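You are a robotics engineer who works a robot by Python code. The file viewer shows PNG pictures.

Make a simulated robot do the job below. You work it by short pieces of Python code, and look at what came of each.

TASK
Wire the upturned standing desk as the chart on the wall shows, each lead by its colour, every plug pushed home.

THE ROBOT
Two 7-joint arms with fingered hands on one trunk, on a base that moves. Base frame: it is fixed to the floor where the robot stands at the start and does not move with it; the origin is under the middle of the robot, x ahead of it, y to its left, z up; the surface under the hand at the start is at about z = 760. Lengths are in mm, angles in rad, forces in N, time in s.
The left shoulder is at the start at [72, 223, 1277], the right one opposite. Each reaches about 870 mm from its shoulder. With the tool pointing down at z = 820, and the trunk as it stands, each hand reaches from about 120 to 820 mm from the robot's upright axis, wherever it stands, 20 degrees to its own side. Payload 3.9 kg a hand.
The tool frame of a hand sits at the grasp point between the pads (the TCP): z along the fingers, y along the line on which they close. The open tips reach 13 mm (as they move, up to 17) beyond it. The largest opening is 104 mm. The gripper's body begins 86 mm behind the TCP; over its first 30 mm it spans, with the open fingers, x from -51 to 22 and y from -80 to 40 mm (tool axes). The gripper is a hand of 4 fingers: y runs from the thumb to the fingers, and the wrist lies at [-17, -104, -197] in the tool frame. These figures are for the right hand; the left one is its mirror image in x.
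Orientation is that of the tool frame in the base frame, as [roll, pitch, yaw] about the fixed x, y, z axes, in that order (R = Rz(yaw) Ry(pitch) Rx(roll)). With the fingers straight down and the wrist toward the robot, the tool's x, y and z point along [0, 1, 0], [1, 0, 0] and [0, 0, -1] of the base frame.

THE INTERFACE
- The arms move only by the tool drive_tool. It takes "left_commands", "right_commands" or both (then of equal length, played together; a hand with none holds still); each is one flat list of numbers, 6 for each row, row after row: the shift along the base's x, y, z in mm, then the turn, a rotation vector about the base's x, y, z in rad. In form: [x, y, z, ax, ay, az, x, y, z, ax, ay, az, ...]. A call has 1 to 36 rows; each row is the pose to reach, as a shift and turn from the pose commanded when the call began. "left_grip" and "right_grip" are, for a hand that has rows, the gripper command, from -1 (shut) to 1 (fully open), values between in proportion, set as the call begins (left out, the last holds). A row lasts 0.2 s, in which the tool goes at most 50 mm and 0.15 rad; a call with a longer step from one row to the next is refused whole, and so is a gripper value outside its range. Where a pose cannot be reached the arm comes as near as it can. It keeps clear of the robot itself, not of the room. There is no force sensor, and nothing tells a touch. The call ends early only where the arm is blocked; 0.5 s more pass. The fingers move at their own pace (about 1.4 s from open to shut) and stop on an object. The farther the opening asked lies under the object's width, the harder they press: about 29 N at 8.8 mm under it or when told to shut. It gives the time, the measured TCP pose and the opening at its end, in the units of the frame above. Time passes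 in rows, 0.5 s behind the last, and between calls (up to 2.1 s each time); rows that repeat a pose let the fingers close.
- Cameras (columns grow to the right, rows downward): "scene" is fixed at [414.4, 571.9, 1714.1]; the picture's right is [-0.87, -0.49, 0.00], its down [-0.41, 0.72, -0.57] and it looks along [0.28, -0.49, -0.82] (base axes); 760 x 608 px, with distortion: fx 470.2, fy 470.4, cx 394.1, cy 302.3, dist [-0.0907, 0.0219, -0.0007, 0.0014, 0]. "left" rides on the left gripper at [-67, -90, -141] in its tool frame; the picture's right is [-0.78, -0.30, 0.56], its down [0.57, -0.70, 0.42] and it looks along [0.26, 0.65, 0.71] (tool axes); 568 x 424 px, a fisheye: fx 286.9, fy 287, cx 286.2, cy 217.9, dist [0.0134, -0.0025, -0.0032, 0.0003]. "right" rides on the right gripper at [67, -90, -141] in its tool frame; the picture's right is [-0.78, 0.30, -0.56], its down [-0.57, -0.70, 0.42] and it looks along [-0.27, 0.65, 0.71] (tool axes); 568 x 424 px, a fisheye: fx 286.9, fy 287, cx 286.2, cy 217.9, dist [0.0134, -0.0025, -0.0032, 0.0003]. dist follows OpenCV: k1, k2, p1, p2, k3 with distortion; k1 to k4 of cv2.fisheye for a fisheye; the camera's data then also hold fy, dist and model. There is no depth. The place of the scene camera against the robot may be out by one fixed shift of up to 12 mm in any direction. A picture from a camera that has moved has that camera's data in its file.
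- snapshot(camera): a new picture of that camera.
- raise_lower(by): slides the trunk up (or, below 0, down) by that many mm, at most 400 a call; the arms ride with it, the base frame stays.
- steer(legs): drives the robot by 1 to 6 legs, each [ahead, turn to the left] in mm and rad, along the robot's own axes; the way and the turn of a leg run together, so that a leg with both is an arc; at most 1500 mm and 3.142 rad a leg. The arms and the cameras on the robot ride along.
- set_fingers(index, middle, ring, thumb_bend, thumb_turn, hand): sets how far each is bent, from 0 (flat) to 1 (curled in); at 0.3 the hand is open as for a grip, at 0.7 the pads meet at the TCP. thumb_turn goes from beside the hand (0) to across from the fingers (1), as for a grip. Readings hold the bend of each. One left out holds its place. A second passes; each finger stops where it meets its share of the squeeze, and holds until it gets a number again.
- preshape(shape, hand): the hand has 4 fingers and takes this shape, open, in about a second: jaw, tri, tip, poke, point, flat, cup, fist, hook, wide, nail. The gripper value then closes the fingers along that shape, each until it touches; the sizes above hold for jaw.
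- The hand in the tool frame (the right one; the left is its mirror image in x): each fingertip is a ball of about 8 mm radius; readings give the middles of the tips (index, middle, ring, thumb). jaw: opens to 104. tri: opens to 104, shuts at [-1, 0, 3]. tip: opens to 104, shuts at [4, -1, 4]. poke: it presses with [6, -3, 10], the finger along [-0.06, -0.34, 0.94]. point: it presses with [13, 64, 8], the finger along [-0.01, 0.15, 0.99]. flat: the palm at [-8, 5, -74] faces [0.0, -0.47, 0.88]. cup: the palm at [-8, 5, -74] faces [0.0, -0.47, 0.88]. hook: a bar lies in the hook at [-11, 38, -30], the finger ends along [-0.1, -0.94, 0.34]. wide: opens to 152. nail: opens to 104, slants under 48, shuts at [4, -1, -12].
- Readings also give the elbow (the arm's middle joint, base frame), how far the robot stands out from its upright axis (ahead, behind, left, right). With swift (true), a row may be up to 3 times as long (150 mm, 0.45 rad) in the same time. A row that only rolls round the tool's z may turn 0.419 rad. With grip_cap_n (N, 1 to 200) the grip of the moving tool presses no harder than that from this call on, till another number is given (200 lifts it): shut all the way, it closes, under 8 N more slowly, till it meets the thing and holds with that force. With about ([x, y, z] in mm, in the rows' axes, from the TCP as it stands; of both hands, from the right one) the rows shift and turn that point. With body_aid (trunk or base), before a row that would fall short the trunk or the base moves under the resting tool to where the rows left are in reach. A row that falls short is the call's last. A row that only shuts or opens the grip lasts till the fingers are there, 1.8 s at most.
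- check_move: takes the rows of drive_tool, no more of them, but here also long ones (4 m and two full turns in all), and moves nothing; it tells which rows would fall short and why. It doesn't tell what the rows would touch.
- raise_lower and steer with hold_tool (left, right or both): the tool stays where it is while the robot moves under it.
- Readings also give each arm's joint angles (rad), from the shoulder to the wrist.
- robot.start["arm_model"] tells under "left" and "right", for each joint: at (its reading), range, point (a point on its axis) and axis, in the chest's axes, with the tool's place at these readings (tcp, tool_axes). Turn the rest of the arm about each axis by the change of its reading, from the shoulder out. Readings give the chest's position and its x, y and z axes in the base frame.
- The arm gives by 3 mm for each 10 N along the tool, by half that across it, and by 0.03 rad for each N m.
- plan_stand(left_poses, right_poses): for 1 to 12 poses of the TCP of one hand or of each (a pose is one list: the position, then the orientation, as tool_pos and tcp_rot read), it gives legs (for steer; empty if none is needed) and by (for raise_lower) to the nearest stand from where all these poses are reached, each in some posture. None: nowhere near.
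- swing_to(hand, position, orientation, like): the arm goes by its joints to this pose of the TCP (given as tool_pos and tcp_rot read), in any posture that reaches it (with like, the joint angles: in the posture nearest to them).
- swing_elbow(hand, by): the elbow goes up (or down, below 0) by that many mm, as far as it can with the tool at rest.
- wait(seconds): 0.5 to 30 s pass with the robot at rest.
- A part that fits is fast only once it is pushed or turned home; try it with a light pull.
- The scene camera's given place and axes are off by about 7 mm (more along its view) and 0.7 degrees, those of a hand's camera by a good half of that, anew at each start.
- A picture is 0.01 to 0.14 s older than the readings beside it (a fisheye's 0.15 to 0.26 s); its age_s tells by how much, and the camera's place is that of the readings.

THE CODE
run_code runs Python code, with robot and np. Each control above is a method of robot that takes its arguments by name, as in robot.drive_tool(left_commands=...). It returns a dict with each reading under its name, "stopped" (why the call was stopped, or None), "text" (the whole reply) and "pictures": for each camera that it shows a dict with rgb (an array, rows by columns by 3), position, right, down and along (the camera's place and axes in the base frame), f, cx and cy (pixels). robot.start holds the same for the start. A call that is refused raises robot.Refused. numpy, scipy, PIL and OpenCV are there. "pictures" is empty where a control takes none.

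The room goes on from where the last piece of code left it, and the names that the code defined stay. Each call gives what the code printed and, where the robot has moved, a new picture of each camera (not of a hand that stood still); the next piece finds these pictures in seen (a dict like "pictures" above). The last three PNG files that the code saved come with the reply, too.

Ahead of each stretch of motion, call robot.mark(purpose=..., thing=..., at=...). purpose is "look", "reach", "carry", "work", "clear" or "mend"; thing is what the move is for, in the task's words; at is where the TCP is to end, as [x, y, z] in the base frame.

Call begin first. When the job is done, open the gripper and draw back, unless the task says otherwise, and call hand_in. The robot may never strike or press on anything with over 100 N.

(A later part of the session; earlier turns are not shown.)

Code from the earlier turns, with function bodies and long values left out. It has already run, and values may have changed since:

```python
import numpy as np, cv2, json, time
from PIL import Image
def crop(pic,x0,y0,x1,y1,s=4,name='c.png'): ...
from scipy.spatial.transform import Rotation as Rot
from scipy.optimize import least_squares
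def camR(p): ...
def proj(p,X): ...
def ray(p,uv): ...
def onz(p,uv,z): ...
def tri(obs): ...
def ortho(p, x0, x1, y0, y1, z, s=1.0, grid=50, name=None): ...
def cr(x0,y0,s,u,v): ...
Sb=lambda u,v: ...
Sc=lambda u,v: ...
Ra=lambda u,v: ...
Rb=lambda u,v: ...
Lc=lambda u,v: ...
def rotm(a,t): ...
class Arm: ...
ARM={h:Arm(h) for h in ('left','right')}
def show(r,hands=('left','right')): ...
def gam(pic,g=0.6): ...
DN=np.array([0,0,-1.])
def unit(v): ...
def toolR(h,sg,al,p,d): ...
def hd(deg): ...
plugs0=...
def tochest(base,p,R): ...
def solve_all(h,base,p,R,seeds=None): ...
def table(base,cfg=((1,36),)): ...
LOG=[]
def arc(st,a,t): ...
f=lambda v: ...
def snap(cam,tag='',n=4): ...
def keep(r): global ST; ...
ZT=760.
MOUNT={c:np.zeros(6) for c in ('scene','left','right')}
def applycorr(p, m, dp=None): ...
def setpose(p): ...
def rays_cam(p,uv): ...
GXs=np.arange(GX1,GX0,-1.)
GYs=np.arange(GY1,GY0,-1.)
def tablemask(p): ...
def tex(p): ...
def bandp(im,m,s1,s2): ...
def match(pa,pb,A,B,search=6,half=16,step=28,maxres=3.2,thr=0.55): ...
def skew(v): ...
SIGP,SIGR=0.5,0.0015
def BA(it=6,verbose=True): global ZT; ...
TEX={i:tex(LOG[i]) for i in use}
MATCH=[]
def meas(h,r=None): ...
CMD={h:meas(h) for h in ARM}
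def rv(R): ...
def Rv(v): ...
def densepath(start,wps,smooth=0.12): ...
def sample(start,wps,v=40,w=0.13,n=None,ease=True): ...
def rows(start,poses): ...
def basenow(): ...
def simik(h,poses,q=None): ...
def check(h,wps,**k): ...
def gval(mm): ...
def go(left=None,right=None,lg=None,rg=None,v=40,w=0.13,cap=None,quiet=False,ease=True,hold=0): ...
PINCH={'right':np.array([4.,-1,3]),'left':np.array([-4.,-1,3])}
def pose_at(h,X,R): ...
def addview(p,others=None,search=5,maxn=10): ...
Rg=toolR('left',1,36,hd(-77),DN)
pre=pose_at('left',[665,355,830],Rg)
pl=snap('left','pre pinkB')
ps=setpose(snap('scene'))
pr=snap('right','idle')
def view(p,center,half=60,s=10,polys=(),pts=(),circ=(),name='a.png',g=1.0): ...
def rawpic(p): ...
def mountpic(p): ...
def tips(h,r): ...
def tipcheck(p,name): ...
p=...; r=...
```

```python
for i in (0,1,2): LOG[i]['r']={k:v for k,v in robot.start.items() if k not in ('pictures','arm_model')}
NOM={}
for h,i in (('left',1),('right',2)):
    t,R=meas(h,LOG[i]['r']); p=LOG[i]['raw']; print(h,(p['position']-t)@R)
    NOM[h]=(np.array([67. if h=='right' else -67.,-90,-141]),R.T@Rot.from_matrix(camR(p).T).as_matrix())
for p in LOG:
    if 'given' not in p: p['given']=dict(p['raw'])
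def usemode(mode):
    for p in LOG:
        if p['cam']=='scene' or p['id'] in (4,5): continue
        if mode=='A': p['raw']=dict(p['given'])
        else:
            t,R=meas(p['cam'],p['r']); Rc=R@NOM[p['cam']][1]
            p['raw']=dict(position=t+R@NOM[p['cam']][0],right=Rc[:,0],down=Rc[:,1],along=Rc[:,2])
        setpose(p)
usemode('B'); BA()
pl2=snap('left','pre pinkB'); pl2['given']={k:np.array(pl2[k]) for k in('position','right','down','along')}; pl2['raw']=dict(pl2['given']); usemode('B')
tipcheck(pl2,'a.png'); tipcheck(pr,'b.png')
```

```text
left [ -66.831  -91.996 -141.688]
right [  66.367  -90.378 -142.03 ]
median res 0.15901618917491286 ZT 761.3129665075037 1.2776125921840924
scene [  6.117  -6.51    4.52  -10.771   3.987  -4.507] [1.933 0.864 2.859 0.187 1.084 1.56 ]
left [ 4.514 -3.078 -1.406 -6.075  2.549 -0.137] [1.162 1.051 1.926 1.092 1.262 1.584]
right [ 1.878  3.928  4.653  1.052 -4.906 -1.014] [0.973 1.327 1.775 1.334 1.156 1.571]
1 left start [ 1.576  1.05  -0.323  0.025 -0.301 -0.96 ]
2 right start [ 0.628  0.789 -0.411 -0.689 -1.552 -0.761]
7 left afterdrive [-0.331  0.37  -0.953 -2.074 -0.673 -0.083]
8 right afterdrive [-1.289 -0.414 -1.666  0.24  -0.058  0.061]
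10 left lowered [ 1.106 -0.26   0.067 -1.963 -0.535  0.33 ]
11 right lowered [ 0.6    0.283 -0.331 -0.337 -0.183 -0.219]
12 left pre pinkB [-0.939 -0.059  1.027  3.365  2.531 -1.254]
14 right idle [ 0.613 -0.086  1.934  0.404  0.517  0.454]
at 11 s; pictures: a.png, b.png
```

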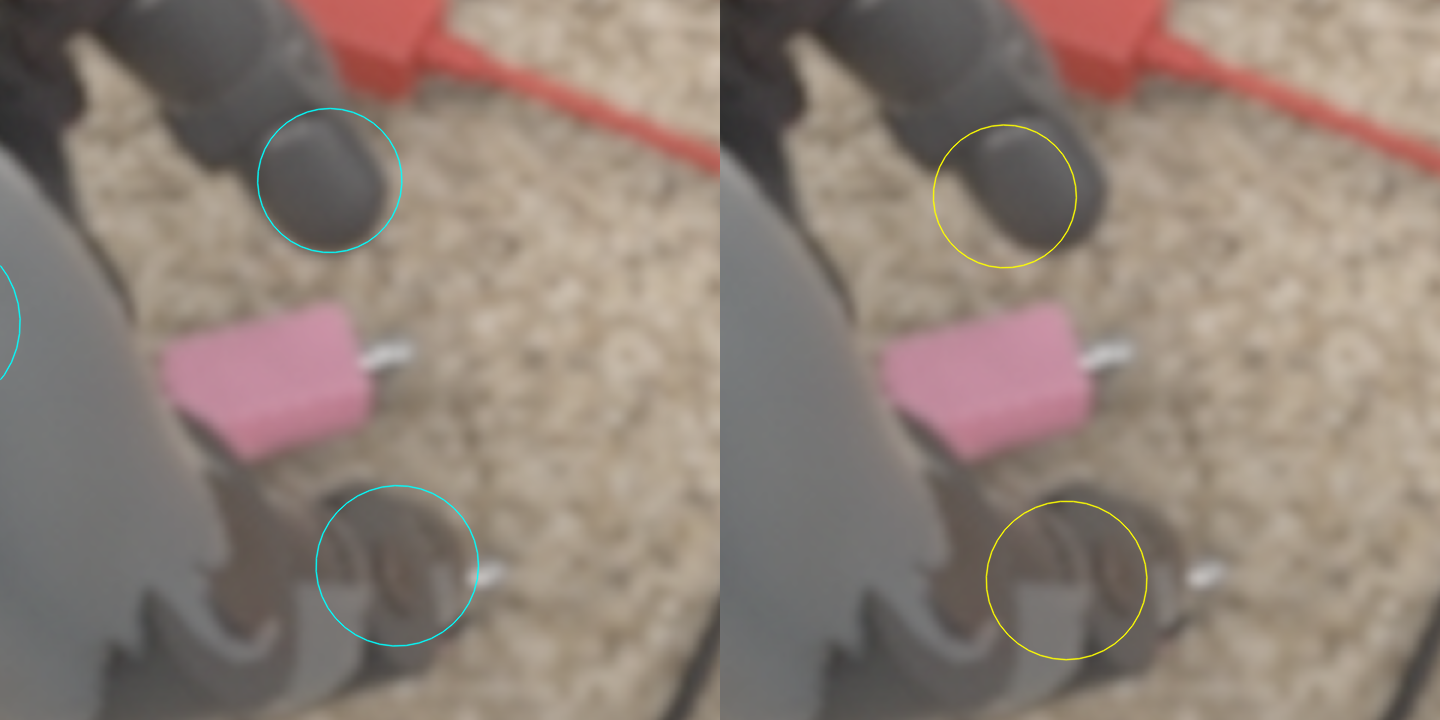

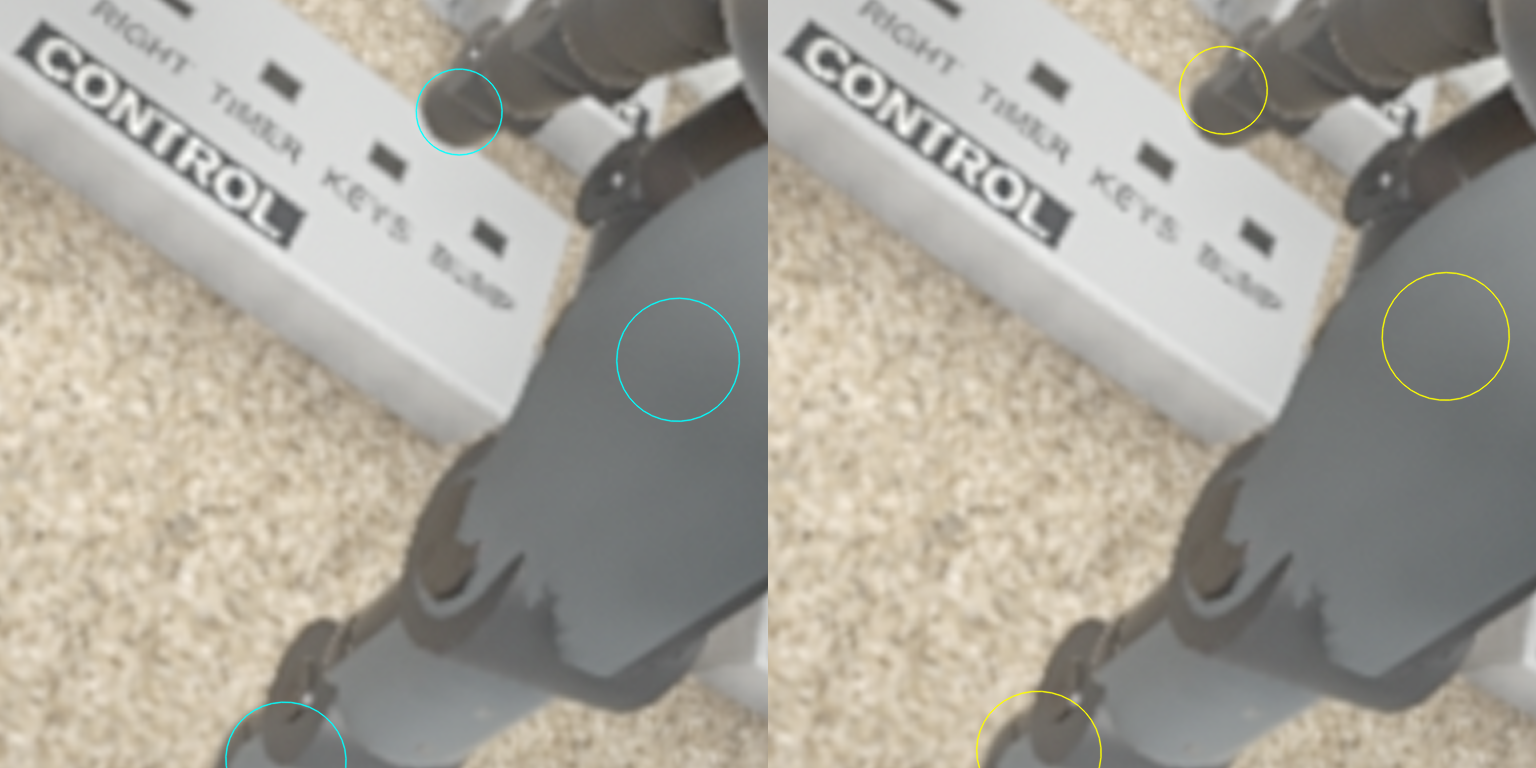

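```python
for h in ARM:
    Rs=[meas(h,p['r'])[1].T@Rot.from_matrix(camR(p['given']).T).as_matrix() for p in LOG if p['cam']==h and p['id'] not in (4,5)]
    NOM[h]=(NOM[h][0],Rot.from_matrix(Rs).mean().as_matrix())
def mkraw(p):
    if 'given' not in p: p['given']={k:np.array(p[k]) for k in('position','right','down','along')}
    if p['cam']=='scene': p['raw']=dict(p['given'])
    else:
        t,R=meas(p['cam'],p['r']); Rc=Rot.from_matrix([R@NOM[p['cam']][1],camR(p['given']).T]).mean().as_matrix()
        p['raw']=dict(position=(t+R@NOM[p['cam']][0]+p['given']['position'])/2,right=Rc[:,0],down=Rc[:,1],along=Rc[:,2])
    return setpose(p)
for p in LOG: mkraw(p)
def snap(cam,tag='',n=6):
    ims=[]
    for i in range(n):
        r=robot.snapshot(camera=cam); p=dict(r['pictures'][cam]); ims.append(p['rgb'].astype(np.float32))
    p['rgb']=np.clip(np.round(np.mean(ims,0)),0,255).astype(np.uint8)
    p['cam']=cam; p['tag']=tag; p['id']=len(LOG); p['r']=dict(ST)
    LOG.append(p); return mkraw(p)
import inspect
TIPOFF={'left':np.array([-0.7,0.0]),'right':np.array([-0.5,0.5])}
SIGP,SIGR=0.8,0.0018
def BA(it=5,verbose=True,last=6):
    global ZT
    ids=sorted({m['a'] for m in MATCH}|{m['b'] for m in MATCH}); ids=[i for i in ids if LOG[i]['cam']!='scene']
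    cams=['scene','left','right']; N=19+6*len(ids); off={i:19+6*k for k,i in enumerate(ids)}
    for i in ids: LOG[i].setdefault('dp',np.zeros(6))
    def one(p,rc):
        R=camR(p).T; r=rc@R.T; t=(ZT-p['position'][2])/r[:,2]; X=p['position']+r*t[:,None]
        Pm=np.zeros((len(r),2,3)); Pm[:,0,0]=Pm[:,1,1]=1; Pm[:,:,2]=-r[:,:2]/r[:,2:3]
        Jt=Pm; Jr=-Pm@skew(r*t[:,None]); Jz=r[:,:2]/r[:,2:3]
        idx=list(range(6*cams.index(p['cam']),6*cams.index(p['cam'])+6))+[18]; J=[Jt@R,Jr@R,Jz[...,None]]
        if p['id'] in off: idx+=list(range(off[p['id']],off[p['id']]+6)); J+=[Jt,Jr]
        return X[:,:2],np.concatenate(J,2),idx
    for k in range(it):
        H=np.zeros((N,N)); g=np.zeros(N); rs=[]
        for m in MATCH:
            Xa,Ja,ia=one(LOG[m['a']],m['ra']); Xb,Jb,ib=one(LOG[m['b']],m['rb'])
            e=Xa-Xb; n=np.linalg.norm(e,axis=1); m['e']=n; rs.append(n)
            w=m['w']**2/(1+(n*m['w']/(1.5 if k>1 else 15))**2)
            J=np.concatenate([Ja,-Jb],2).reshape(len(e)*2,-1); idx=np.array(ia+ib); W=np.repeat(w,2)
            np.add.at(H,(idx[:,None],idx[None,:]),J.T@(J*W[:,None])); np.add.at(g,idx,J.T@(W*e.ravel()))
        x=np.zeros(N); s=np.zeros(N)
        for c,cn in enumerate(cams):
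            x[6*c:6*c+6]=MOUNT[cn]; s[6*c:6*c+6]=[8]*3+[0.01]*3 if c==0 else [2.5]*3+[0.005]*3
            if c:
                v=NOM[cn][1].T@(PINCH[cn]-NOM[cn][0]); f=lambda m_: (lambda u:287*u[:2]/u[2])(Rv(m_[3:]).T@(v-m_[:3]))
                e=f(MOUNT[cn])-f(np.zeros(6))-TIPOFF[cn]; J=np.stack([(f(MOUNT[cn]+1e-5*np.eye(6)[j])-f(MOUNT[cn]))/1e-5 for j in range(6)],1)
                H[6*c:6*c+6,6*c:6*c+6]+=J.T@J/0.8**2; g[6*c:6*c+6]+=J.T@e/0.8**2
        x[18]=ZT-760; s[18]=5
        for i in ids: x[off[i]:off[i]+6]=LOG[i]['dp']; s[off[i]:off[i]+6]=np.array([SIGP]*3+[SIGR]*3)*LOG[i].get('loose',1)
        H+=np.diag(1/s**2); g+=x/s**2; dx=-np.linalg.solve(H,g)
        for c,cn in enumerate(cams): MOUNT[cn]=MOUNT[cn]+dx[6*c:6*c+6]
        ZT+=dx[18]
        for i in ids: LOG[i]['dp']=LOG[i]['dp']+dx[off[i]:off[i]+6]
        for p in LOG: setpose(p)
    if verbose:
        C=np.linalg.inv(H); sd=np.sqrt(np.diag(C))
        print('median res %.3f ZT %.2f +- %.2f'%(np.median(np.concatenate(rs)),ZT,sd[18]))
        if verbose>1:
            for c,cn in enumerate(cams): print(cn,MOUNT[cn]*[1,1,1,1e3,1e3,1e3],sd[6*c:6*c+6]*[1,1,1,1e3,1e3,1e3])
        for i in ids[-last:]: print(i,LOG[i]['cam'],LOG[i]['tag'],LOG[i]['dp']*[1,1,1,1e3,1e3,1e3])
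LOG[12]['loose']=3; LOG[14]['loose']=2; LOG[1]['loose']=LOG[2]['loose']=2
TEX={i:tex(LOG[i]) for i in TEX}
print(addview(pl2)); BA(verbose=2,last=12)
```

```text
Traceback (most recent call last):
  File "code19", line 12, in <module>
    for p in LOG: mkraw(p)
                  ~~~~~^^^
  File "code19", line 9, in mkraw
    t,R=meas(p['cam'],p['r']); Rc=Rot.from_matrix([R@NOM[p['cam']][1],camR(p['given']).T]).mean().as_matrix()
        ~~~~^^^^^^^^^^^^^^^^^
  File "code14", line 5, in meas
    r=r or ST; return np.array(r[h+'_tool_pos'],float),Rot.from_euler('xyz',r[h+'_tcp_rot']).as_matrix()
                               ~^^^^^^^^^^^^^^^
KeyError: 'left_tool_pos'
at 11 s; pictures: none, as the robot has not moved
```

```python
for i in (3,4,5): LOG[i]['r']=LOG[7]['r']
for p in LOG: mkraw(p)
def snap(cam,tag='',n=6):
    ims=[]
    for i in range(n):
        r=robot.snapshot(camera=cam); p=dict(r['pictures'][cam]); ims.append(p['rgb'].astype(np.float32))
    p['rgb']=np.clip(np.round(np.mean(ims,0)),0,255).astype(np.uint8)
    p['cam']=cam; p['tag']=tag; p['id']=len(LOG); p['r']=dict(ST)
    LOG.append(p); return mkraw(p)
TIPOFF={'left':np.array([-0.7,0.0]),'right':np.array([-0.5,0.5])}
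SIGP,SIGR=0.8,0.0018
def BA(it=5,verbose=True,last=3):
    global ZT
    ids=sorted({m['a'] for m in MATCH}|{m['b'] for m in MATCH}); ids=[i for i in ids if LOG[i]['cam']!='scene']
    cams=['scene','left','right']; N=19+6*len(ids); off={i:19+6*k for k,i in enumerate(ids)}
    for i in ids: LOG[i].setdefault('dp',np.zeros(6))
    def one(p,rc):
        R=camR(p).T; r=rc@R.T; t=(ZT-p['position'][2])/r[:,2]; X=p['position']+r*t[:,None]
        Pm=np.zeros((len(r),2,3)); Pm[:,0,0]=Pm[:,1,1]=1; Pm[:,:,2]=-r[:,:2]/r[:,2:3]
        Jt=Pm; Jr=-Pm@skew(r*t[:,None]); Jz=r[:,:2]/r[:,2:3]
        idx=list(range(6*cams.index(p['cam']),6*cams.index(p['cam'])+6))+[18]; J=[Jt@R,Jr@R,Jz[...,None]]
        if p['id'] in off: idx+=list(range(off[p['id']],off[p['id']]+6)); J+=[Jt,Jr]
        return X[:,:2],np.concatenate(J,2),idx
    for k in range(it):
        H=np.zeros((N,N)); g=np.zeros(N); rs=[]
        for m in MATCH:
            Xa,Ja,ia=one(LOG[m['a']],m['ra']); Xb,Jb,ib=one(LOG[m['b']],m['rb'])
            e=Xa-Xb; n=np.linalg.norm(e,axis=1); m['e']=n; rs.append(n)
            w=m['w']**2/(1+(n*m['w']/(1.5 if k>1 else 15))**2)
            J=np.concatenate([Ja,-Jb],2).reshape(len(e)*2,-1); idx=np.array(ia+ib); W=np.repeat(w,2)
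            np.add.at(H,(idx[:,None],idx[None,:]),J.T@(J*W[:,None])); np.add.at(g,idx,J.T@(W*e.ravel()))
        x=np.zeros(N); s=np.zeros(N)
        for c,cn in enumerate(cams):
            x[6*c:6*c+6]=MOUNT[cn]; s[6*c:6*c+6]=[8]*3+[0.01]*3 if c==0 else [2.5]*3+[0.005]*3
            if c:
                v=NOM[cn][1].T@(PINCH[cn]-NOM[cn][0]); f=lambda m_: (lambda u:287*u[:2]/u[2])(Rv(m_[3:]).T@(v-m_[:3]))
                e=f(MOUNT[cn])-f(np.zeros(6))-TIPOFF[cn]; J=np.stack([(f(MOUNT[cn]+1e-5*np.eye(6)[j])-f(MOUNT[cn]))/1e-5 for j in range(6)],1)
                H[6*c:6*c+6,6*c:6*c+6]+=J.T@J/0.8**2; g[6*c:6*c+6]+=J.T@e/0.8**2
        x[18]=ZT-760; s[18]=5
        for i in ids: x[off[i]:off[i]+6]=LOG[i]['dp']; s[off[i]:off[i]+6]=np.array([SIGP]*3+[SIGR]*3)*LOG[i].get('loose',1)
        H+=np.diag(1/s**2); g+=x/s**2; dx=-np.linalg.solve(H,g)
        for c,cn in enumerate(cams): MOUNT[cn]=MOUNT[cn]+dx[6*c:6*c+6]
        ZT+=dx[18]
        for i in ids: LOG[i]['dp']=LOG[i]['dp']+dx[off[i]:off[i]+6]
        for p in LOG: setpose(p)
    if verbose:
        C=np.linalg.inv(H); sd=np.sqrt(np.diag(C))
        print('median res %.3f ZT %.2f +- %.2f'%(np.median(np.concatenate(rs)),ZT,sd[18]))
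        if verbose>1:
            for c,cn in enumerate(cams): print(cn,MOUNT[cn]*[1,1,1,1e3,1e3,1e3],sd[6*c:6*c+6]*[1,1,1,1e3,1e3,1e3])
        for i in ids[-last:]: print(i,LOG[i]['cam'],LOG[i]['tag'],LOG[i]['dp']*[1,1,1,1e3,1e3,1e3])
LOG[12]['loose']=3; LOG[14]['loose']=2; LOG[1]['loose']=LOG[2]['loose']=2
BA(verbose=0)
TEX={i:tex(LOG[i]) for i in TEX}
print(addview(pl2)); BA(verbose=2,last=12)
```

```text
45
median res 0.161 ZT 764.66 +- 1.43
scene [  5.369  -5.065   1.976 -10.702   2.747  -6.348] [1.296 0.588 1.839 0.187 1.076 1.558]
left [ 0.276 -2.216 -1.749 -7.53   2.306 -0.871] [0.513 0.468 1.179 1.373 1.367 1.702]
right [ 0.371  0.738  1.732  2.268 -4.34  -2.117] [0.5   0.464 1.207 1.398 1.364 1.692]
1 left start [ 2.442  0.525 -0.538  0.282 -0.046 -0.503]
2 right start [ 1.577  1.231 -1.016 -0.074 -0.726 -0.051]
7 left afterdrive [-0.377  0.392 -0.774 -0.917  0.717 -0.32 ]
8 right afterdrive [-1.564  0.225 -1.224  0.915  0.788 -0.021]
10 left lowered [ 0.544 -0.147  0.365 -0.227  1.317  1.594]
11 right lowered [ 0.104  0.319 -0.22   0.286  0.526  0.374]
12 left pre pinkB [ 0.564 -0.066  4.038  3.709  2.012 -1.795]
14 right idle [ 0.048 -0.048  1.999  0.847  0.775  0.953]
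15 left pre pinkB [ 0.233 -1.137  1.162  0.345 -2.145 -0.146]
at 11 s; pictures: none, as the robot has not moved
```

```python
def rematch(ids=None,search=4):
    global MATCH
    ids=list(TEX) if ids is None else ids
    for i in ids: TEX[i]=tex(LOG[i])
    MATCH=[m for m in MATCH if m['a'] not in ids and m['b'] not in ids]
    done=set()
    for i in ids:
        T=TEX[i]; good=(T[1]>0)&(T[2]<3.2); sc=[]
        for j,U in TEX.items():
            if j==i or (LOG[i]['cam']=='scene'==LOG[j]['cam']): continue
            sc.append((((good[::6,::6]&(U[1][::6,::6]>0))/np.maximum(U[2][::6,::6],T[2][::6,::6])**2).sum(),j))
        for s_,j in sorted(sc,reverse=True)[:8]:
            if (j,i) in done: continue
            done.add((i,j)); m=match(LOG[j],LOG[i],TEX[j],T,search=search)
            if m: MATCH.append(m)
for i in (6,9,14): TEX.pop(i)
MATCH=[m for m in MATCH if m['a'] in TEX and m['b'] in TEX]
rematch(); BA(verbose=2,last=12)
for m in MATCH: print(m['a'],m['b'],len(m['e']),np.median(m['e']).round(2),end=' | ')
d=np.abs(pl['rgb'].astype(int)-pl2['rgb']).mean(-1); Image.fromarray(np.clip(d*5,0,255).astype(np.uint8)).resize((1136,848)).save('a.png')
Image.fromarray((pl2['rgb']*(0.4+0.6*tablemask(pl2)[...,None])).astype(np.uint8)).resize((1136,848)).save('b.png')
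```

```text
median res 0.152 ZT 762.48 +- 1.37
scene [  5.683  -4.608  -0.72  -10.596   1.863  -7.329] [1.193 0.633 1.84  0.287 0.972 1.36 ]
left [ 0.306 -2.108 -1.198 -8.444  1.827 -2.109] [0.499 0.452 1.167 1.075 1.272 1.495]
right [ 0.423  1.045  2.883  3.001 -4.438 -2.963] [0.494 0.463 1.191 1.372 1.353 1.61 ]
1 left start [ 1.34   0.376 -0.309  0.187 -0.27  -0.923]
2 right start [ 0.781  0.776 -0.512 -0.037 -0.423  0.022]
7 left afterdrive [-0.451  0.642 -0.585 -1.034  0.299 -0.68 ]
8 right afterdrive [-1.366  0.188 -0.787  0.839  0.743  0.145]
10 left lowered [ 0.529  0.012  0.17  -0.228  0.97   1.273]
11 right lowered [ 0.333  0.205 -0.208  0.33   0.473  0.554]
12 left pre pinkB [ 0.572 -1.336  1.98   4.302  0.894 -1.843]
15 left pre pinkB [ 0.393 -1.129  1.301  0.102 -0.404  0.189]
1 0 143 0.28 | 7 0 148 0.18 | 2 0 124 0.17 | 10 0 132 0.16 | 15 0 97 0.17 | 12 0 97 0.18 | 8 0 116 0.15 | 11 0 103 0.15 | 2 1 124 0.2 | 7 1 94 0.23 | 10 1 84 0.25 | 12 1 70 0.23 | 15 1 68 0.21 | 8 1 76 0.21 | 11 1 66 0.2 | 7 2 102 0.17 | 8 2 86 0.09 | 10 2 92 0.13 | 11 2 74 0.09 | 15 2 67 0.15 | 12 2 67 0.13 | 10 7 148 0.11 | 15 7 90 0.16 | 12 7 91 0.16 | 8 7 112 0.12 | 11 7 104 0.13 | 11 8 130 0.07 | 10 8 108 0.11 | 15 8 66 0.13 | 12 8 64 0.13 | 15 10 87 0.16 | 12 10 86 0.14 | 11 10 102 0.09 | 15 11 61 0.13 | 12 11 58 0.13 | 15 12 109 0.09 |
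at 11 s; pictures: a.png, b.png
```

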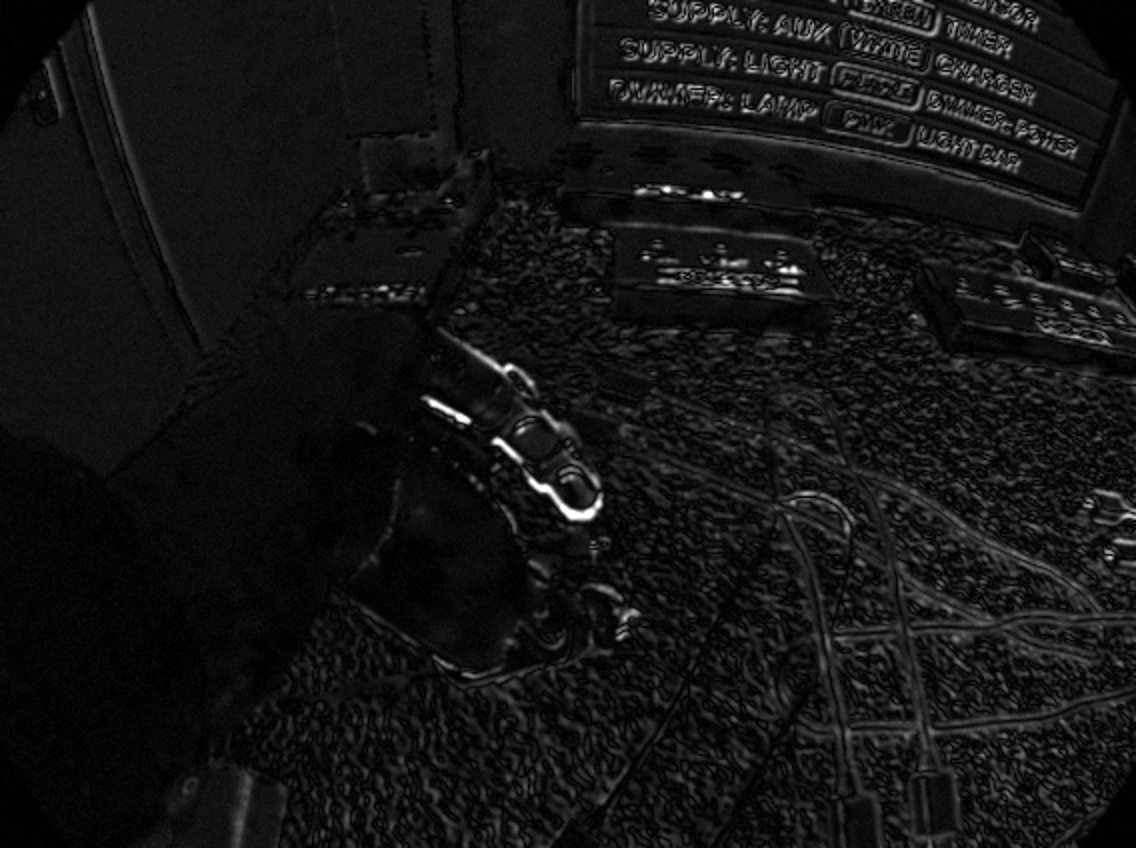

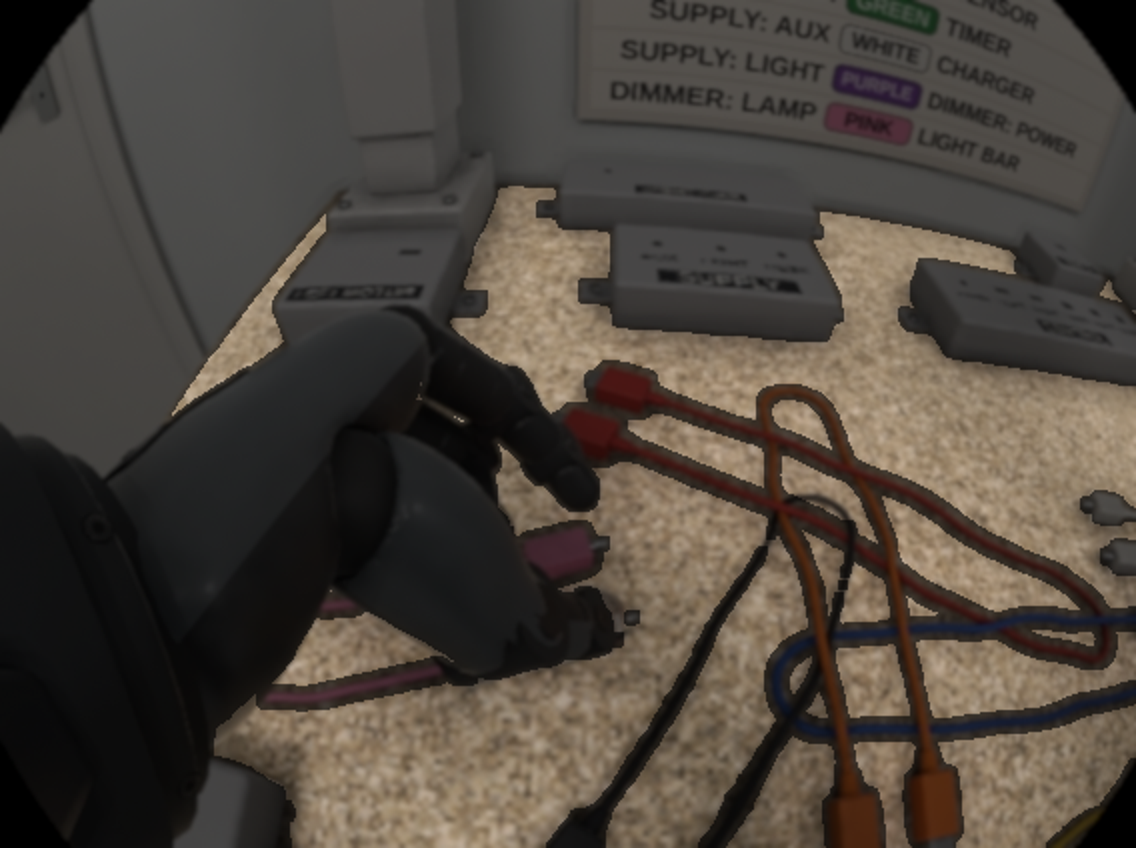

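```python
from scipy.ndimage import map_coordinates
from scipy.spatial import ConvexHull
def iscol(c,col):
    r,g,b=c[...,0],c[...,1],c[...,2]; mx=c.max(-1)+1e-3; mn=c.min(-1); s=(mx-mn)/mx
    if col=='pink': return (r>g*1.25)&(b>g*0.98)&(r>70)&(g>0.3*r)&(r>b*1.08)
    if col=='red': return (r>2.0*g)&(r>2.0*b)&(r>50)
    if col=='orange': return (r>1.55*g)&(g>1.3*b)&(r>80)&(s>0.6)
    if col=='yellow': return (s>0.58)&(g>0.62*r)&(r>90)&(g>b*1.8)
    if col=='green': return (g>1.25*r)&(g>1.15*b)&(g>35)
    if col=='blue': return (b>1.5*r)&(b>1.25*g)&(b>45)
    if col=='purple': return (b>1.35*g)&(r>1.15*g)&(b>r*1.02)&(b>45)
    if col=='white': return (s<0.2)&(mx>135)
    if col=='black': return (mx<75)&(s<0.35)
SG=np.array([[a,b,c] for a in(-1,1) for b in(-1,1) for c in(-1,1)],float)
EDG=[(i,j) for i in range(8) for j in range(i+1,8) if np.abs(SG[i]-SG[j]).sum()==2]
# plug frame: columns p (to the tip), w, d (down as it lies); origin in the middle of the body
def plugR(p,d): p=unit(p); d=unit(d-p*(p@d)); return np.array([p,np.cross(d,p),d]).T
def siledges(pic,c,R,dim):
    cl=R.T@(pic['position']-c); vis={(k,s):s*cl[k]>dim[k]/2 for k in range(3) for s in(-1,1)}; out=[]
    for i,j in EDG:
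        f=[vis[(k,int(SG[i][k]))] for k in range(3) if SG[i][k]==SG[j][k]]
        if f[0]!=f[1]: out.append((i,j))
    return out
def samp(pic,uv): return np.stack([map_coordinates(pic['rgb'][...,k].astype(np.float32),[uv[...,1],uv[...,0]],order=1,mode='nearest') for k in range(3)],-1)
def edgeobs(pic,c,R,dim,col,rad=4.0,occ=None):
    out=[]; c2=proj(pic,c); ts=np.arange(-rad-3,rad+3.01,0.25)
    for i,j in siledges(pic,c,R,dim):
        a,b=SG[i]*dim/2,SG[j]*dim/2; A,B=proj(pic,c+R@a),proj(pic,c+R@b); L=np.linalg.norm(B-A)
        if L<3: continue
        n=np.array([B[1]-A[1],A[0]-B[0]])/L
        if n@((A+B)/2-c2)<0: n=-n
        m=min(0.3,2.0/L); tt=np.linspace(m,1-m,max(2,int(L/1.5))); U=SG[i]+(SG[j]-SG[i])*tt[:,None]
        uv=proj(pic,c+(U*dim/2)@R.T)
        if uv.min()<10 or uv[:,0].max()>pic['rgb'].shape[1]-10 or uv[:,1].max()>pic['rgb'].shape[0]-10: continue
        prof=samp(pic,uv[:,None,:]+ts[None,:,None]*n); ins=iscol(prof,col)
        for u,q,pr_,k in zip(U,uv,prof,ins):
            if occ is not None and occ(c+R@(u*dim/2)): continue
            if abs(u[0])==1 and abs(u[1]*dim[1]/2)<4.5 and abs(u[1])<1 and R[:,0]@(pic['position']-c)*u[0]<1e9 and u[0]<0: continue
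            tr=np.where(k[:-1]&~k[1:])[0]; tr=tr[(np.abs(ts[tr])<=rad)]
            if not len(tr): continue
            t0=tr[np.argmin(np.abs(ts[tr]))]; e=0
            ok=True
            for _ in range(2):
                lo,hi=max(t0-9,0),min(t0+9,len(ts)-1)
                ci=pr_[lo:lo+3].mean(0); co=pr_[hi-2:hi+1].mean(0); dd=ci-co
                if np.linalg.norm(dd)<22 or not iscol(ci,col) or iscol(co,col): ok=False; break
                al=np.clip((pr_[lo:hi+1]-co)@dd/(dd@dd),0,1); e=ts[lo]+0.25*(al.sum()-0.5); t0=int(round((e-ts[0])/0.25))
            if ok: out.append((u,n,q+e*n))
    return out
def boxpolys(c,R,dim,col=(0,255,255),pic=None,off=0):
    V=c+R[:,0]*off+(SG*np.asarray(dim)/2)@R.T
    if pic is not None:
        cl=R.T@(pic['position']-c-R[:,0]*off); E=[(i,j) for i,j in EDG if any(SG[i][k]==SG[j][k] and SG[i][k]*cl[k]>dim[k]/2 for k in range(3))]
    else: E=EDG
    return [(np.linspace(V[i],V[j],4),col) for i,j in E]
def fitflat(pics,col,x0,dim,freedim=False,rads=(5,3,2,2),occ=None):
    v=np.r_[x0[0],x0[1],np.radians(x0[2]),dim].astype(float); d0=np.array(dim,float)
    def un(v): return np.array([v[0],v[1],ZT+v[5]/2]),plugR(hd(np.degrees(v[2])),DN),v[3:6]
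    for rad in rads:
        O=[(p,edgeobs(p,*un(v),col,rad,occ=(occ(p) if occ else None))) for p in pics]; O=[(p,np.array([o[0] for o in ob]),np.array([o[1] for o in ob]),np.array([o[2] for o in ob])) for p,ob in O if len(ob)>3]
        if not O: return None
        v0=v.copy()
        def f(v):
            c,R,dm=un(v); return np.concatenate([((proj(p,c+(U*dm/2)@R.T)-Q)*Nn).sum(1) for p,U,Nn,Q in O]+[(dm-d0)*(0.1 if freedim else 30),(v-v0)[:3]*[0.05,0.05,1]])
        s=least_squares(f,v,loss='soft_l1',f_scale=0.3); v=s.x
    return v,un(v),np.median(np.abs(s.fun[:-6])),[(p['id'],len(U)) for p,U,_,_ in O]
PL0={}
DIM0=dict(pink=(27,16,13),white=(27,16,13),purple=(27,16,13),black=(27,16,13),red=(27,21,11),blue=(27,21,11),orange=(27,16,11),yellow=(27,16,11),green=(25,15,12))
for k,(x,y,an) in plugs0.items():
    col=k[:-1]
    r0=fitflat([LOG[i] for i in (0,1,2,7,8,10,11)],col,(x-2,y-2,an),DIM0[col],rads=(4,3))
    r1=fitflat([LOG[i] for i in (0,1,2,7,8,10,11,15)],col,(r0[0][0],r0[0][1],np.degrees(r0[0][2])),DIM0[col],True,rads=(2.5,2,2))
    PL0[k]=r1[0]; print(k,r1[0][:2],round(np.degrees(r1[0][2]),1),r1[0][3:],round(r1[2],2),r1[3])
```

```text
pinkA [701.087 361.651] -77.3 [26.368 12.197 15.133] 0.34 [(0, 19), (1, 23), (2, 23), (7, 28), (10, 23), (15, 48)]
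pinkB [664.493 354.438] -76.4 [25.796 13.089 13.672] 0.19 [(0, 20), (1, 22), (2, 24), (7, 25), (10, 34)]
redA [804.707 318.592] 62.1 [26.291 18.002 11.793] 0.13 [(0, 20), (1, 20), (2, 22), (7, 25), (10, 33), (15, 48)]
redB [771.965 341.363] 60.1 [26.216 17.84  12.588] 0.16 [(0, 21), (1, 20), (2, 23), (7, 28), (10, 36), (15, 36)]
blackA [574.238 367.522] 140.8 [27.021 16.239  8.303] 0.18 [(0, 21), (1, 23)]
blackB [552.239 333.376] 138.2 [27.03  15.951  9.23 ] 0.14 [(0, 21), (1, 25)]
orangeA [565.836 260.421] 175.9 [25.24  14.49  13.733] 0.23 [(0, 19), (1, 24), (2, 30), (7, 26), (10, 15), (15, 6)]
orangeB [564.371 222.155] 170.5 [26.67  15.645 12.262] 0.16 [(0, 20), (1, 19), (2, 33), (7, 29), (10, 39), (15, 27)]
blueA [602.428  18.978] -105.8 [27.467 18.369 13.282] 0.23 [(0, 18), (1, 28), (2, 36), (7, 4), (8, 42), (11, 56)]
blueB [562.909  22.452] -100.7 [26.406 17.47  14.108] 0.18 [(0, 20), (1, 29), (2, 36), (8, 38), (11, 23)]
whiteA [686.123  12.541] 73.1 [26.86  14.685 12.179] 0.21 [(0, 15), (1, 22), (2, 28), (7, 20), (8, 37), (10, 28), (11, 45), (15, 18)]
whiteB [648.895  21.857] 74.1 [26.627 15.526 12.319] 0.15 [(0, 13), (1, 14), (2, 29), (7, 23), (8, 38), (11, 45)]
yellowA [539.681 -85.545] -84.9 [26.897 13.242 11.167] 0.07 [(0, 13), (1, 22), (2, 30)]
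yellowB [501.965 -90.05 ] -85.3 [24.85  13.449 11.135] 0.06 [(0, 13), (1, 22), (2, 30)]
purpleA [ 661.043 -207.671] -8.4 [26.546 13.681 12.061] 0.25 [(0, 18), (1, 21), (2, 25), (8, 27), (11, 41)]
purpleB [ 649.72  -245.713] -6.9 [26.256 13.173 11.526] 0.17 [(0, 18), (1, 20), (8, 29), (11, 9)]
greenA [ 565.96  -330.011] -83.8 [21.4   10.321 10.659] 0.14 [(0, 6), (2, 22)]
greenB [ 531.187 -330.814] -92.7 [28.091 15.592  9.144] 0.1 [(0, 13), (2, 26)]
at 11 s; pictures: none, as the robot has not moved
```

```python
def flatpose(v): return np.array([v[0],v[1],ZT+v[5]/2]),plugR(hd(np.degrees(v[2])),DN),np.array(v[3:6])
def sheet(ims,cols,name):
    h,w=ims[0].shape[:2]; ims=list(ims)+[np.zeros_like(ims[0])]*((-len(ims))%cols)
    Image.fromarray(np.vstack([np.hstack(ims[i:i+cols]) for i in range(0,len(ims),cols)])).save(name)
ims=[]
for k,i in (('pinkA',15),('pinkB',10),('pinkB',0),('whiteA',11),('blueA',11),('redA',15),('purpleA',11),('orangeB',10),('yellowA',2)):
    c,R,dm=flatpose(PL0[k]); ims.append(view(LOG[i],c,28,8,polys=boxpolys(c,R,dm,pic=LOG[i]),name=None)[0])
sheet(ims,3,'a.png')
```

```text
at 11 s; pictures: a.png
```

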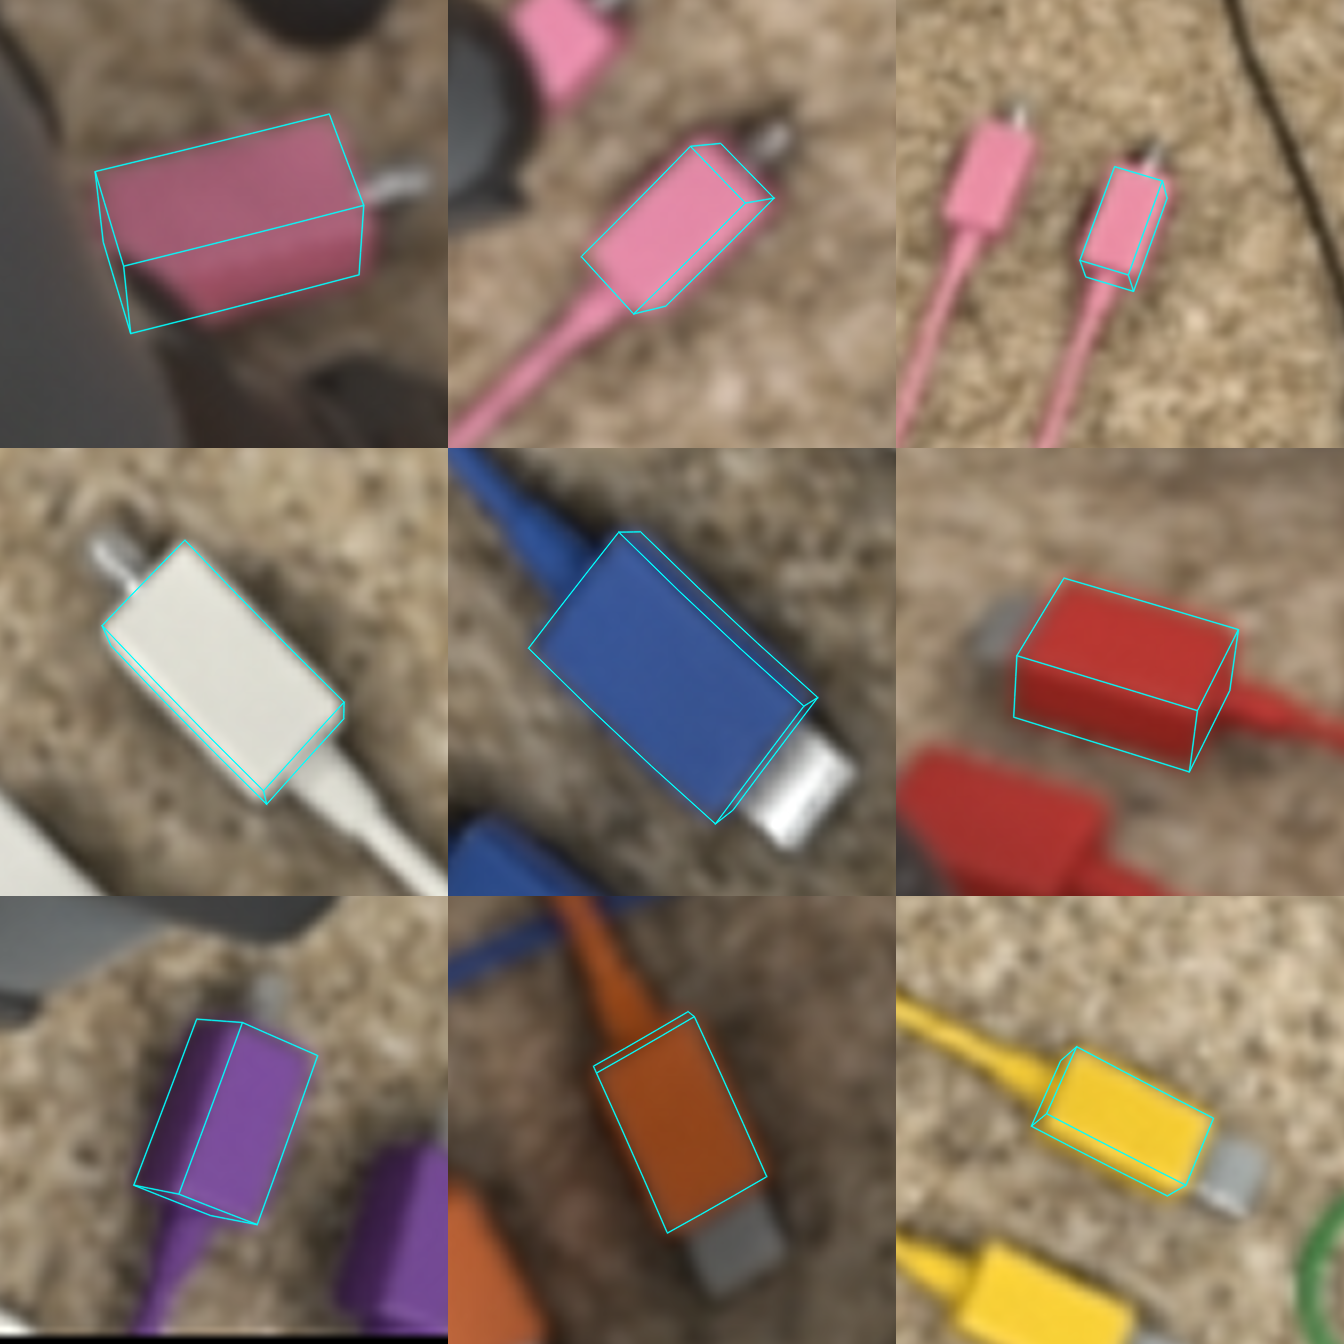

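```python
def esttool(p):
    h=p['cam']; Rm=NOM[h][1]@Rv(MOUNT[h][3:]); tm=NOM[h][0]+NOM[h][1]@MOUNT[h][:3]
    R=camR(p).T@Rm.T; return p['position']-R@tm,R
OFF={h:(np.zeros(3),np.zeros(3)) for h in ARM}
def look(h,tag='',search=6,wait=0.5,ba=True):
    if wait: keep(robot.wait(seconds=wait))
    p=snap(h,tag); p['cmd']=CMD[h]
    n=addview(p,search=search,maxn=6); BA(it=4,verbose=0)
    rematch([p['id']],search=3); BA(it=3,verbose=0)
    t,R=esttool(p); OFF[h]=(t-CMD[h][0],rv(R@CMD[h][1].T))
    ms=[m for m in MATCH if p['id'] in (m['a'],m['b'])]
    print('view',p['id'],tag,'n',sum(len(m['e']) for m in ms),'res %.2f'%(np.median(np.concatenate([m['e'] for m in ms])) if ms else -1),'ZT %.2f'%ZT,'dp',p.get('dp',np.zeros(6))*[1,1,1,1e3,1e3,1e3],'est-cmd',OFF[h][0],OFF[h][1]*1e3,'read-cmd',meas(h)[0]-CMD[h][0])
    return p
def pinchframe(h,W):
    s=1 if h=='right' else -1
    i=np.array([8.2*s,W/2+7.0,3.5]); t=np.array([0.,-W/2-9.0,3.5])
    y=unit(i-t); z=unit(np.array([0,0,1.])-y*y[2]); return (i+t)/2,np.array([np.cross(y,z),y,z]).T
def grasppose(h,X,an,W,al=36):
    c,Rs=pinchframe(h,W); R=toolR(h,1,al,hd(an),DN)@Rs.T; return np.asarray(X,float)-R@c,R
def corr(h,pose,k=1.0): return (pose[0]-k*OFF[h][0],Rv(-k*OFF[h][1])@pose[1])
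t,R=esttool(pl2); OFF['left']=(t-CMD['left'][0],rv(R@CMD['left'][1].T)); print(OFF['left'])
v=PL0['pinkB']
G=corr('left',grasppose('left',[v[0],v[1],ZT+9.0],np.degrees(v[2]),15))
above=(G[0]+[0,0,28],G[1])
check('left',[above,G])
r=go(left=[above,G],lg=gval(24),v=20,w=0.1)
p=look('left','at pinkB')
print(tips('left',ST), (esttool(p)[0]+np.array(ST['left_fingertips'])@esttool(p)[1].T))
crop(p,200,170,380,350,7,'a.png')
```

```text
(array([ 0.674, -1.415,  1.921]), array([-0.002,  0.002, -0.002]))
3 rows; every row is in reach
left fingertips at the last pose, as now bent (base frame): [[685.0, 362.0, 768.0], [647.0, 393.0, 801.0], [635.0, 410.0, 797.0], [642.0, 350.0, 771.0]]
left t 12.7 pos [662.1 361.9 771.5] err [-0.357  0.747  1.592] [-0.001 -0.003  0.002] open 23.0 tips [-7.8, 18.5, 4.1] [-0.1, -21.3, 2.7] q [-0.56, 0.131, 0.255, 2.236, 0.62, -1.066, 0.499] elbow [201.3, 328.4, 927.3] chest z 1182.0
view 16 at pinkB n 491 res 0.50 ZT 763.46 dp [ 0.825 -0.777  0.496  0.775  0.124 -2.196] est-cmd [-0.209 -0.964  2.812] [-0.851 -2.685 -1.126] read-cmd [-0.357  0.847  1.592]
[[682.53  362.18  769.925]
 [646.774 393.789 803.366]
 [635.454 411.013 798.86 ]
 [643.563 351.211 772.483]] [[682.678 360.314 771.145]
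 [647.009 392.012 804.593]
 [635.736 409.267 800.092]
 [643.682 349.45  773.701]]
at 13 s; pictures: scene, left, a.png
```

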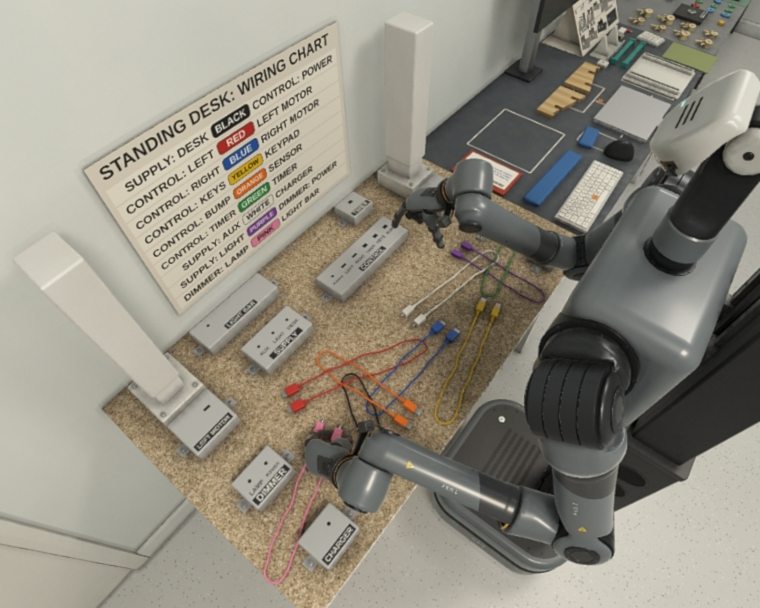

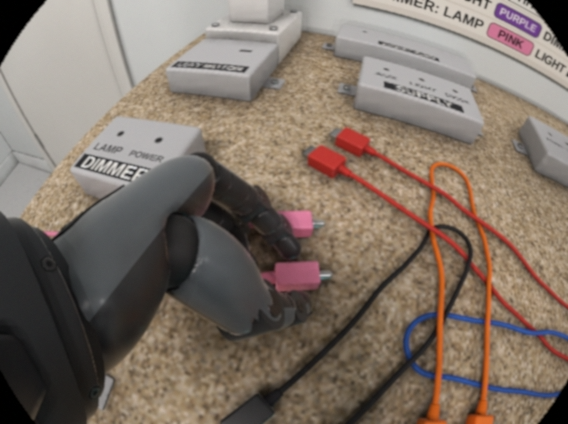

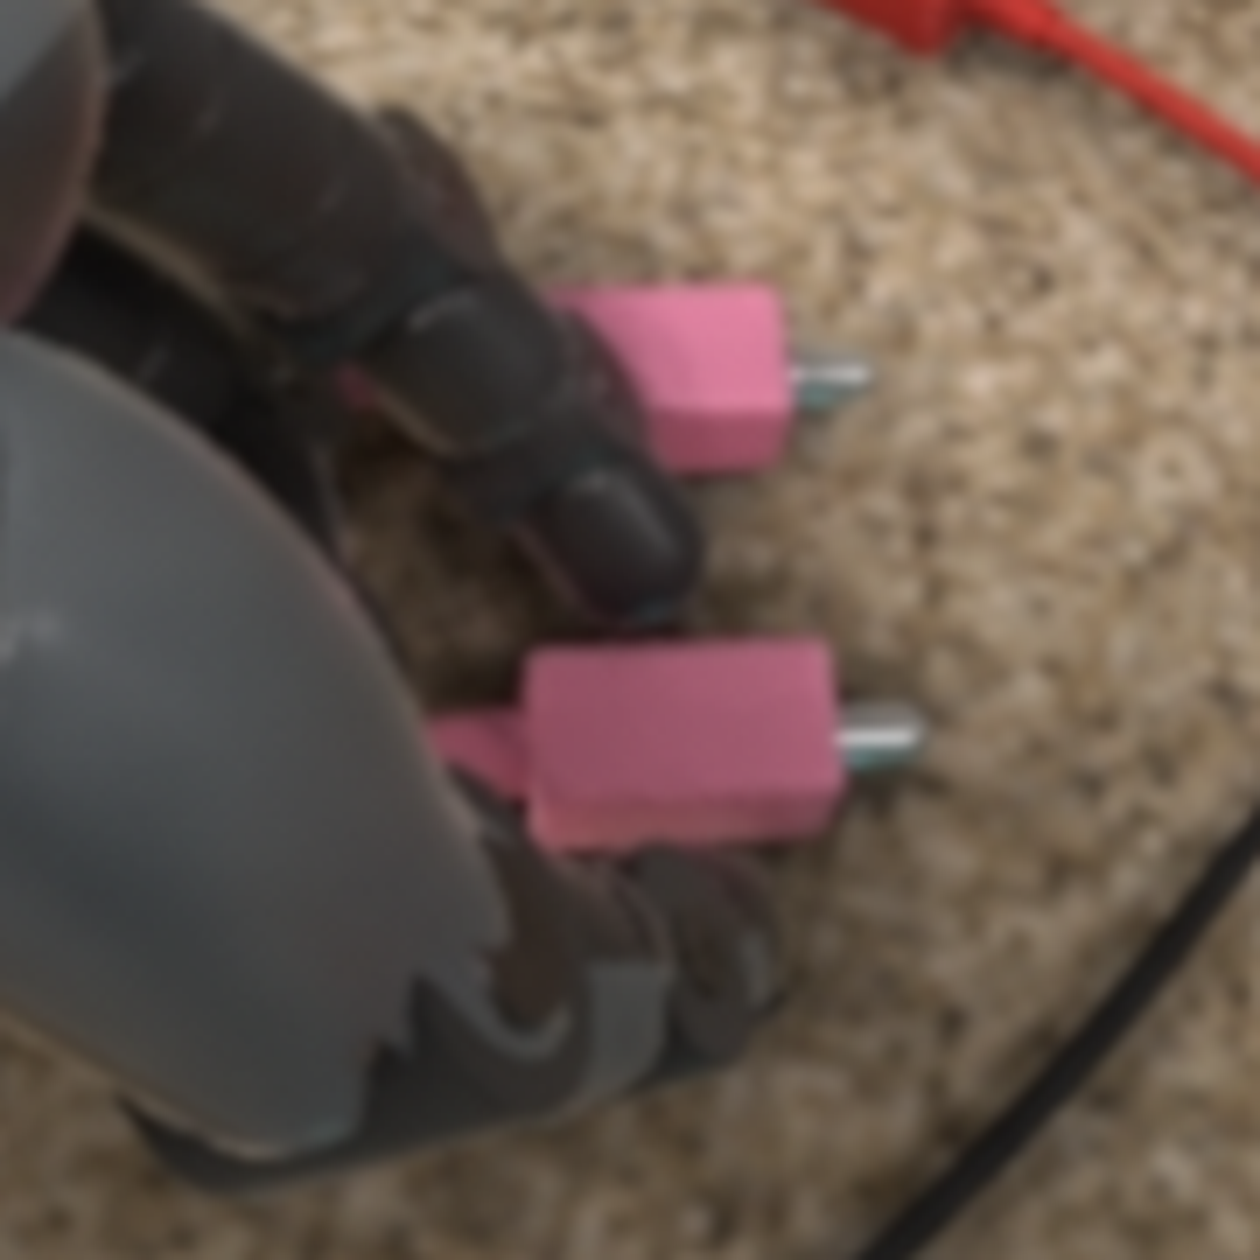

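```python
_tex=tex
def tex(p):
    im,m,res=_tex(p); q={k:p[k] for k in ('position','right','down','along','f','fy','cx','cy','dist','model','id')}
    return im,m,res.astype(np.float32),q,ZT,bandp(im,m,1.3,6),cv2.blur(m,(33,33))>0.75
def match(pa,pb,A,B,search=6,half=16,step=28,maxres=3.2,thr=0.55):
    ra,rb=A[2],B[2]; fa,fb=A[5],B[5]; out=[]
    ok=A[6]&B[6]&(ra<maxres)&(rb<maxres); e=half+search+1
    for i in range(e,fa.shape[0]-e,step):
        for j in range(e,fa.shape[1]-e,step):
            if not ok[i,j]: continue
            c=cv2.matchTemplate(fb[i-half-search:i+half+search+1,j-half-search:j+half+search+1],fa[i-half:i+half+1,j-half:j+half+1],cv2.TM_CCOEFF_NORMED)
            a,b=np.unravel_index(c.argmax(),c.shape)
            if c[a,b]<thr or a in(0,2*search) or b in (0,2*search): continue
            w=c[a-1:a+2,b-1:b+2]; gv=np.array([w[2,1]-w[0,1],w[1,2]-w[1,0]])/2
            H=np.array([[w[2,1]+w[0,1]-2*w[1,1],(w[2,2]+w[0,0]-w[0,2]-w[2,0])/4],[0,w[1,2]+w[1,0]-2*w[1,1]]]); H[1,0]=H[0,1]
            if np.linalg.det(H)<=0: continue
            dd=-np.linalg.solve(H,gv)
            if np.abs(dd).max()>1: continue
            out.append((GXs[i],GYs[j],GXs[i]-(a-search+dd[0]),GYs[j]-(b-search+dd[1]),c[a,b],max(ra[i,j],rb[i,j])))
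    if len(out)<6: return None
    o=np.array(out); n=len(o)
    ua=proj(A[3],np.c_[o[:,0],o[:,1],np.full(n,A[4])]); ub=proj(B[3],np.c_[o[:,2],o[:,3],np.full(n,B[4])])
    return dict(a=pa['id'],b=pb['id'],ra=rays_cam(pa,ua),rb=rays_cam(pb,ub),w=1/(0.12+0.1*o[:,5]),d=o[:,2:4]-o[:,:2])
TEX.pop(12); MATCH=[m for m in MATCH if m['a'] in TEX and m['b'] in TEX]
rematch(); BA(verbose=2)
def grip(h,g,cap=None):
    kw={h+'_commands':[0.]*6,h+'_grip':g}
    if cap: kw['grip_cap_n']=cap
    r=keep(robot.drive_tool(**kw)); print('grip',r['time'],r['stopped'],'open',r[h+'_opening'],r[h+'_fingertips'][0],r[h+'_fingertips'][3],r[h+'_bend']); return r
robot.mark(purpose='reach',thing='pink lead, near plug',at=CMD['left'][0].tolist())
grip('left',-1,cap=25)
p=look('left','closed pinkB'); print(ST['left_opening'],ST['left_fingertips'])
crop(p,200,170,380,350,7,'a.png')
```

```text
median res 0.156 ZT 762.15 +- 1.27
scene [  6.246  -4.624  -1.397 -10.746   1.437  -7.756] [1.081 0.604 1.713 0.288 0.899 1.239]
left [ 0.472 -2.107 -1.379 -8.574  1.131 -2.312] [0.479 0.427 1.152 0.919 1.147 1.388]
right [ 0.472  1.177  2.921  3.385 -4.71  -3.296] [0.487 0.453 1.173 1.326 1.318 1.546]
11 right lowered [ 0.306  0.182 -0.26   0.282  0.537  0.537]
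15 left pre pinkB [ 0.126 -0.835  1.076 -0.164 -0.52   0.122]
16 left at pinkB [ 0.694 -0.606  0.44   1.485  0.063  0.056]
grip 14.5 None open 9.6 [-7.7, 10.0, 4.5] [2.1, -13.8, 2.1] [0.68, 0.96, 0.99, 0.65, 1.0]
view 17 closed pinkB n 532 res 0.17 ZT 762.13 dp [ 0.648 -0.228  1.474  0.039 -0.711  0.269] est-cmd [-0.514 -1.719  2.885] [-4.181  0.712  1.792] read-cmd [-1.157 -0.753  0.592]
8.5 [[-7.7, 10.0, 4.5], [10.9, -2.6, -54.9], [30.0, -6.2, -63.1], [2.1, -13.8, 2.1]]
at 15 s; pictures: scene, left, a.png
```

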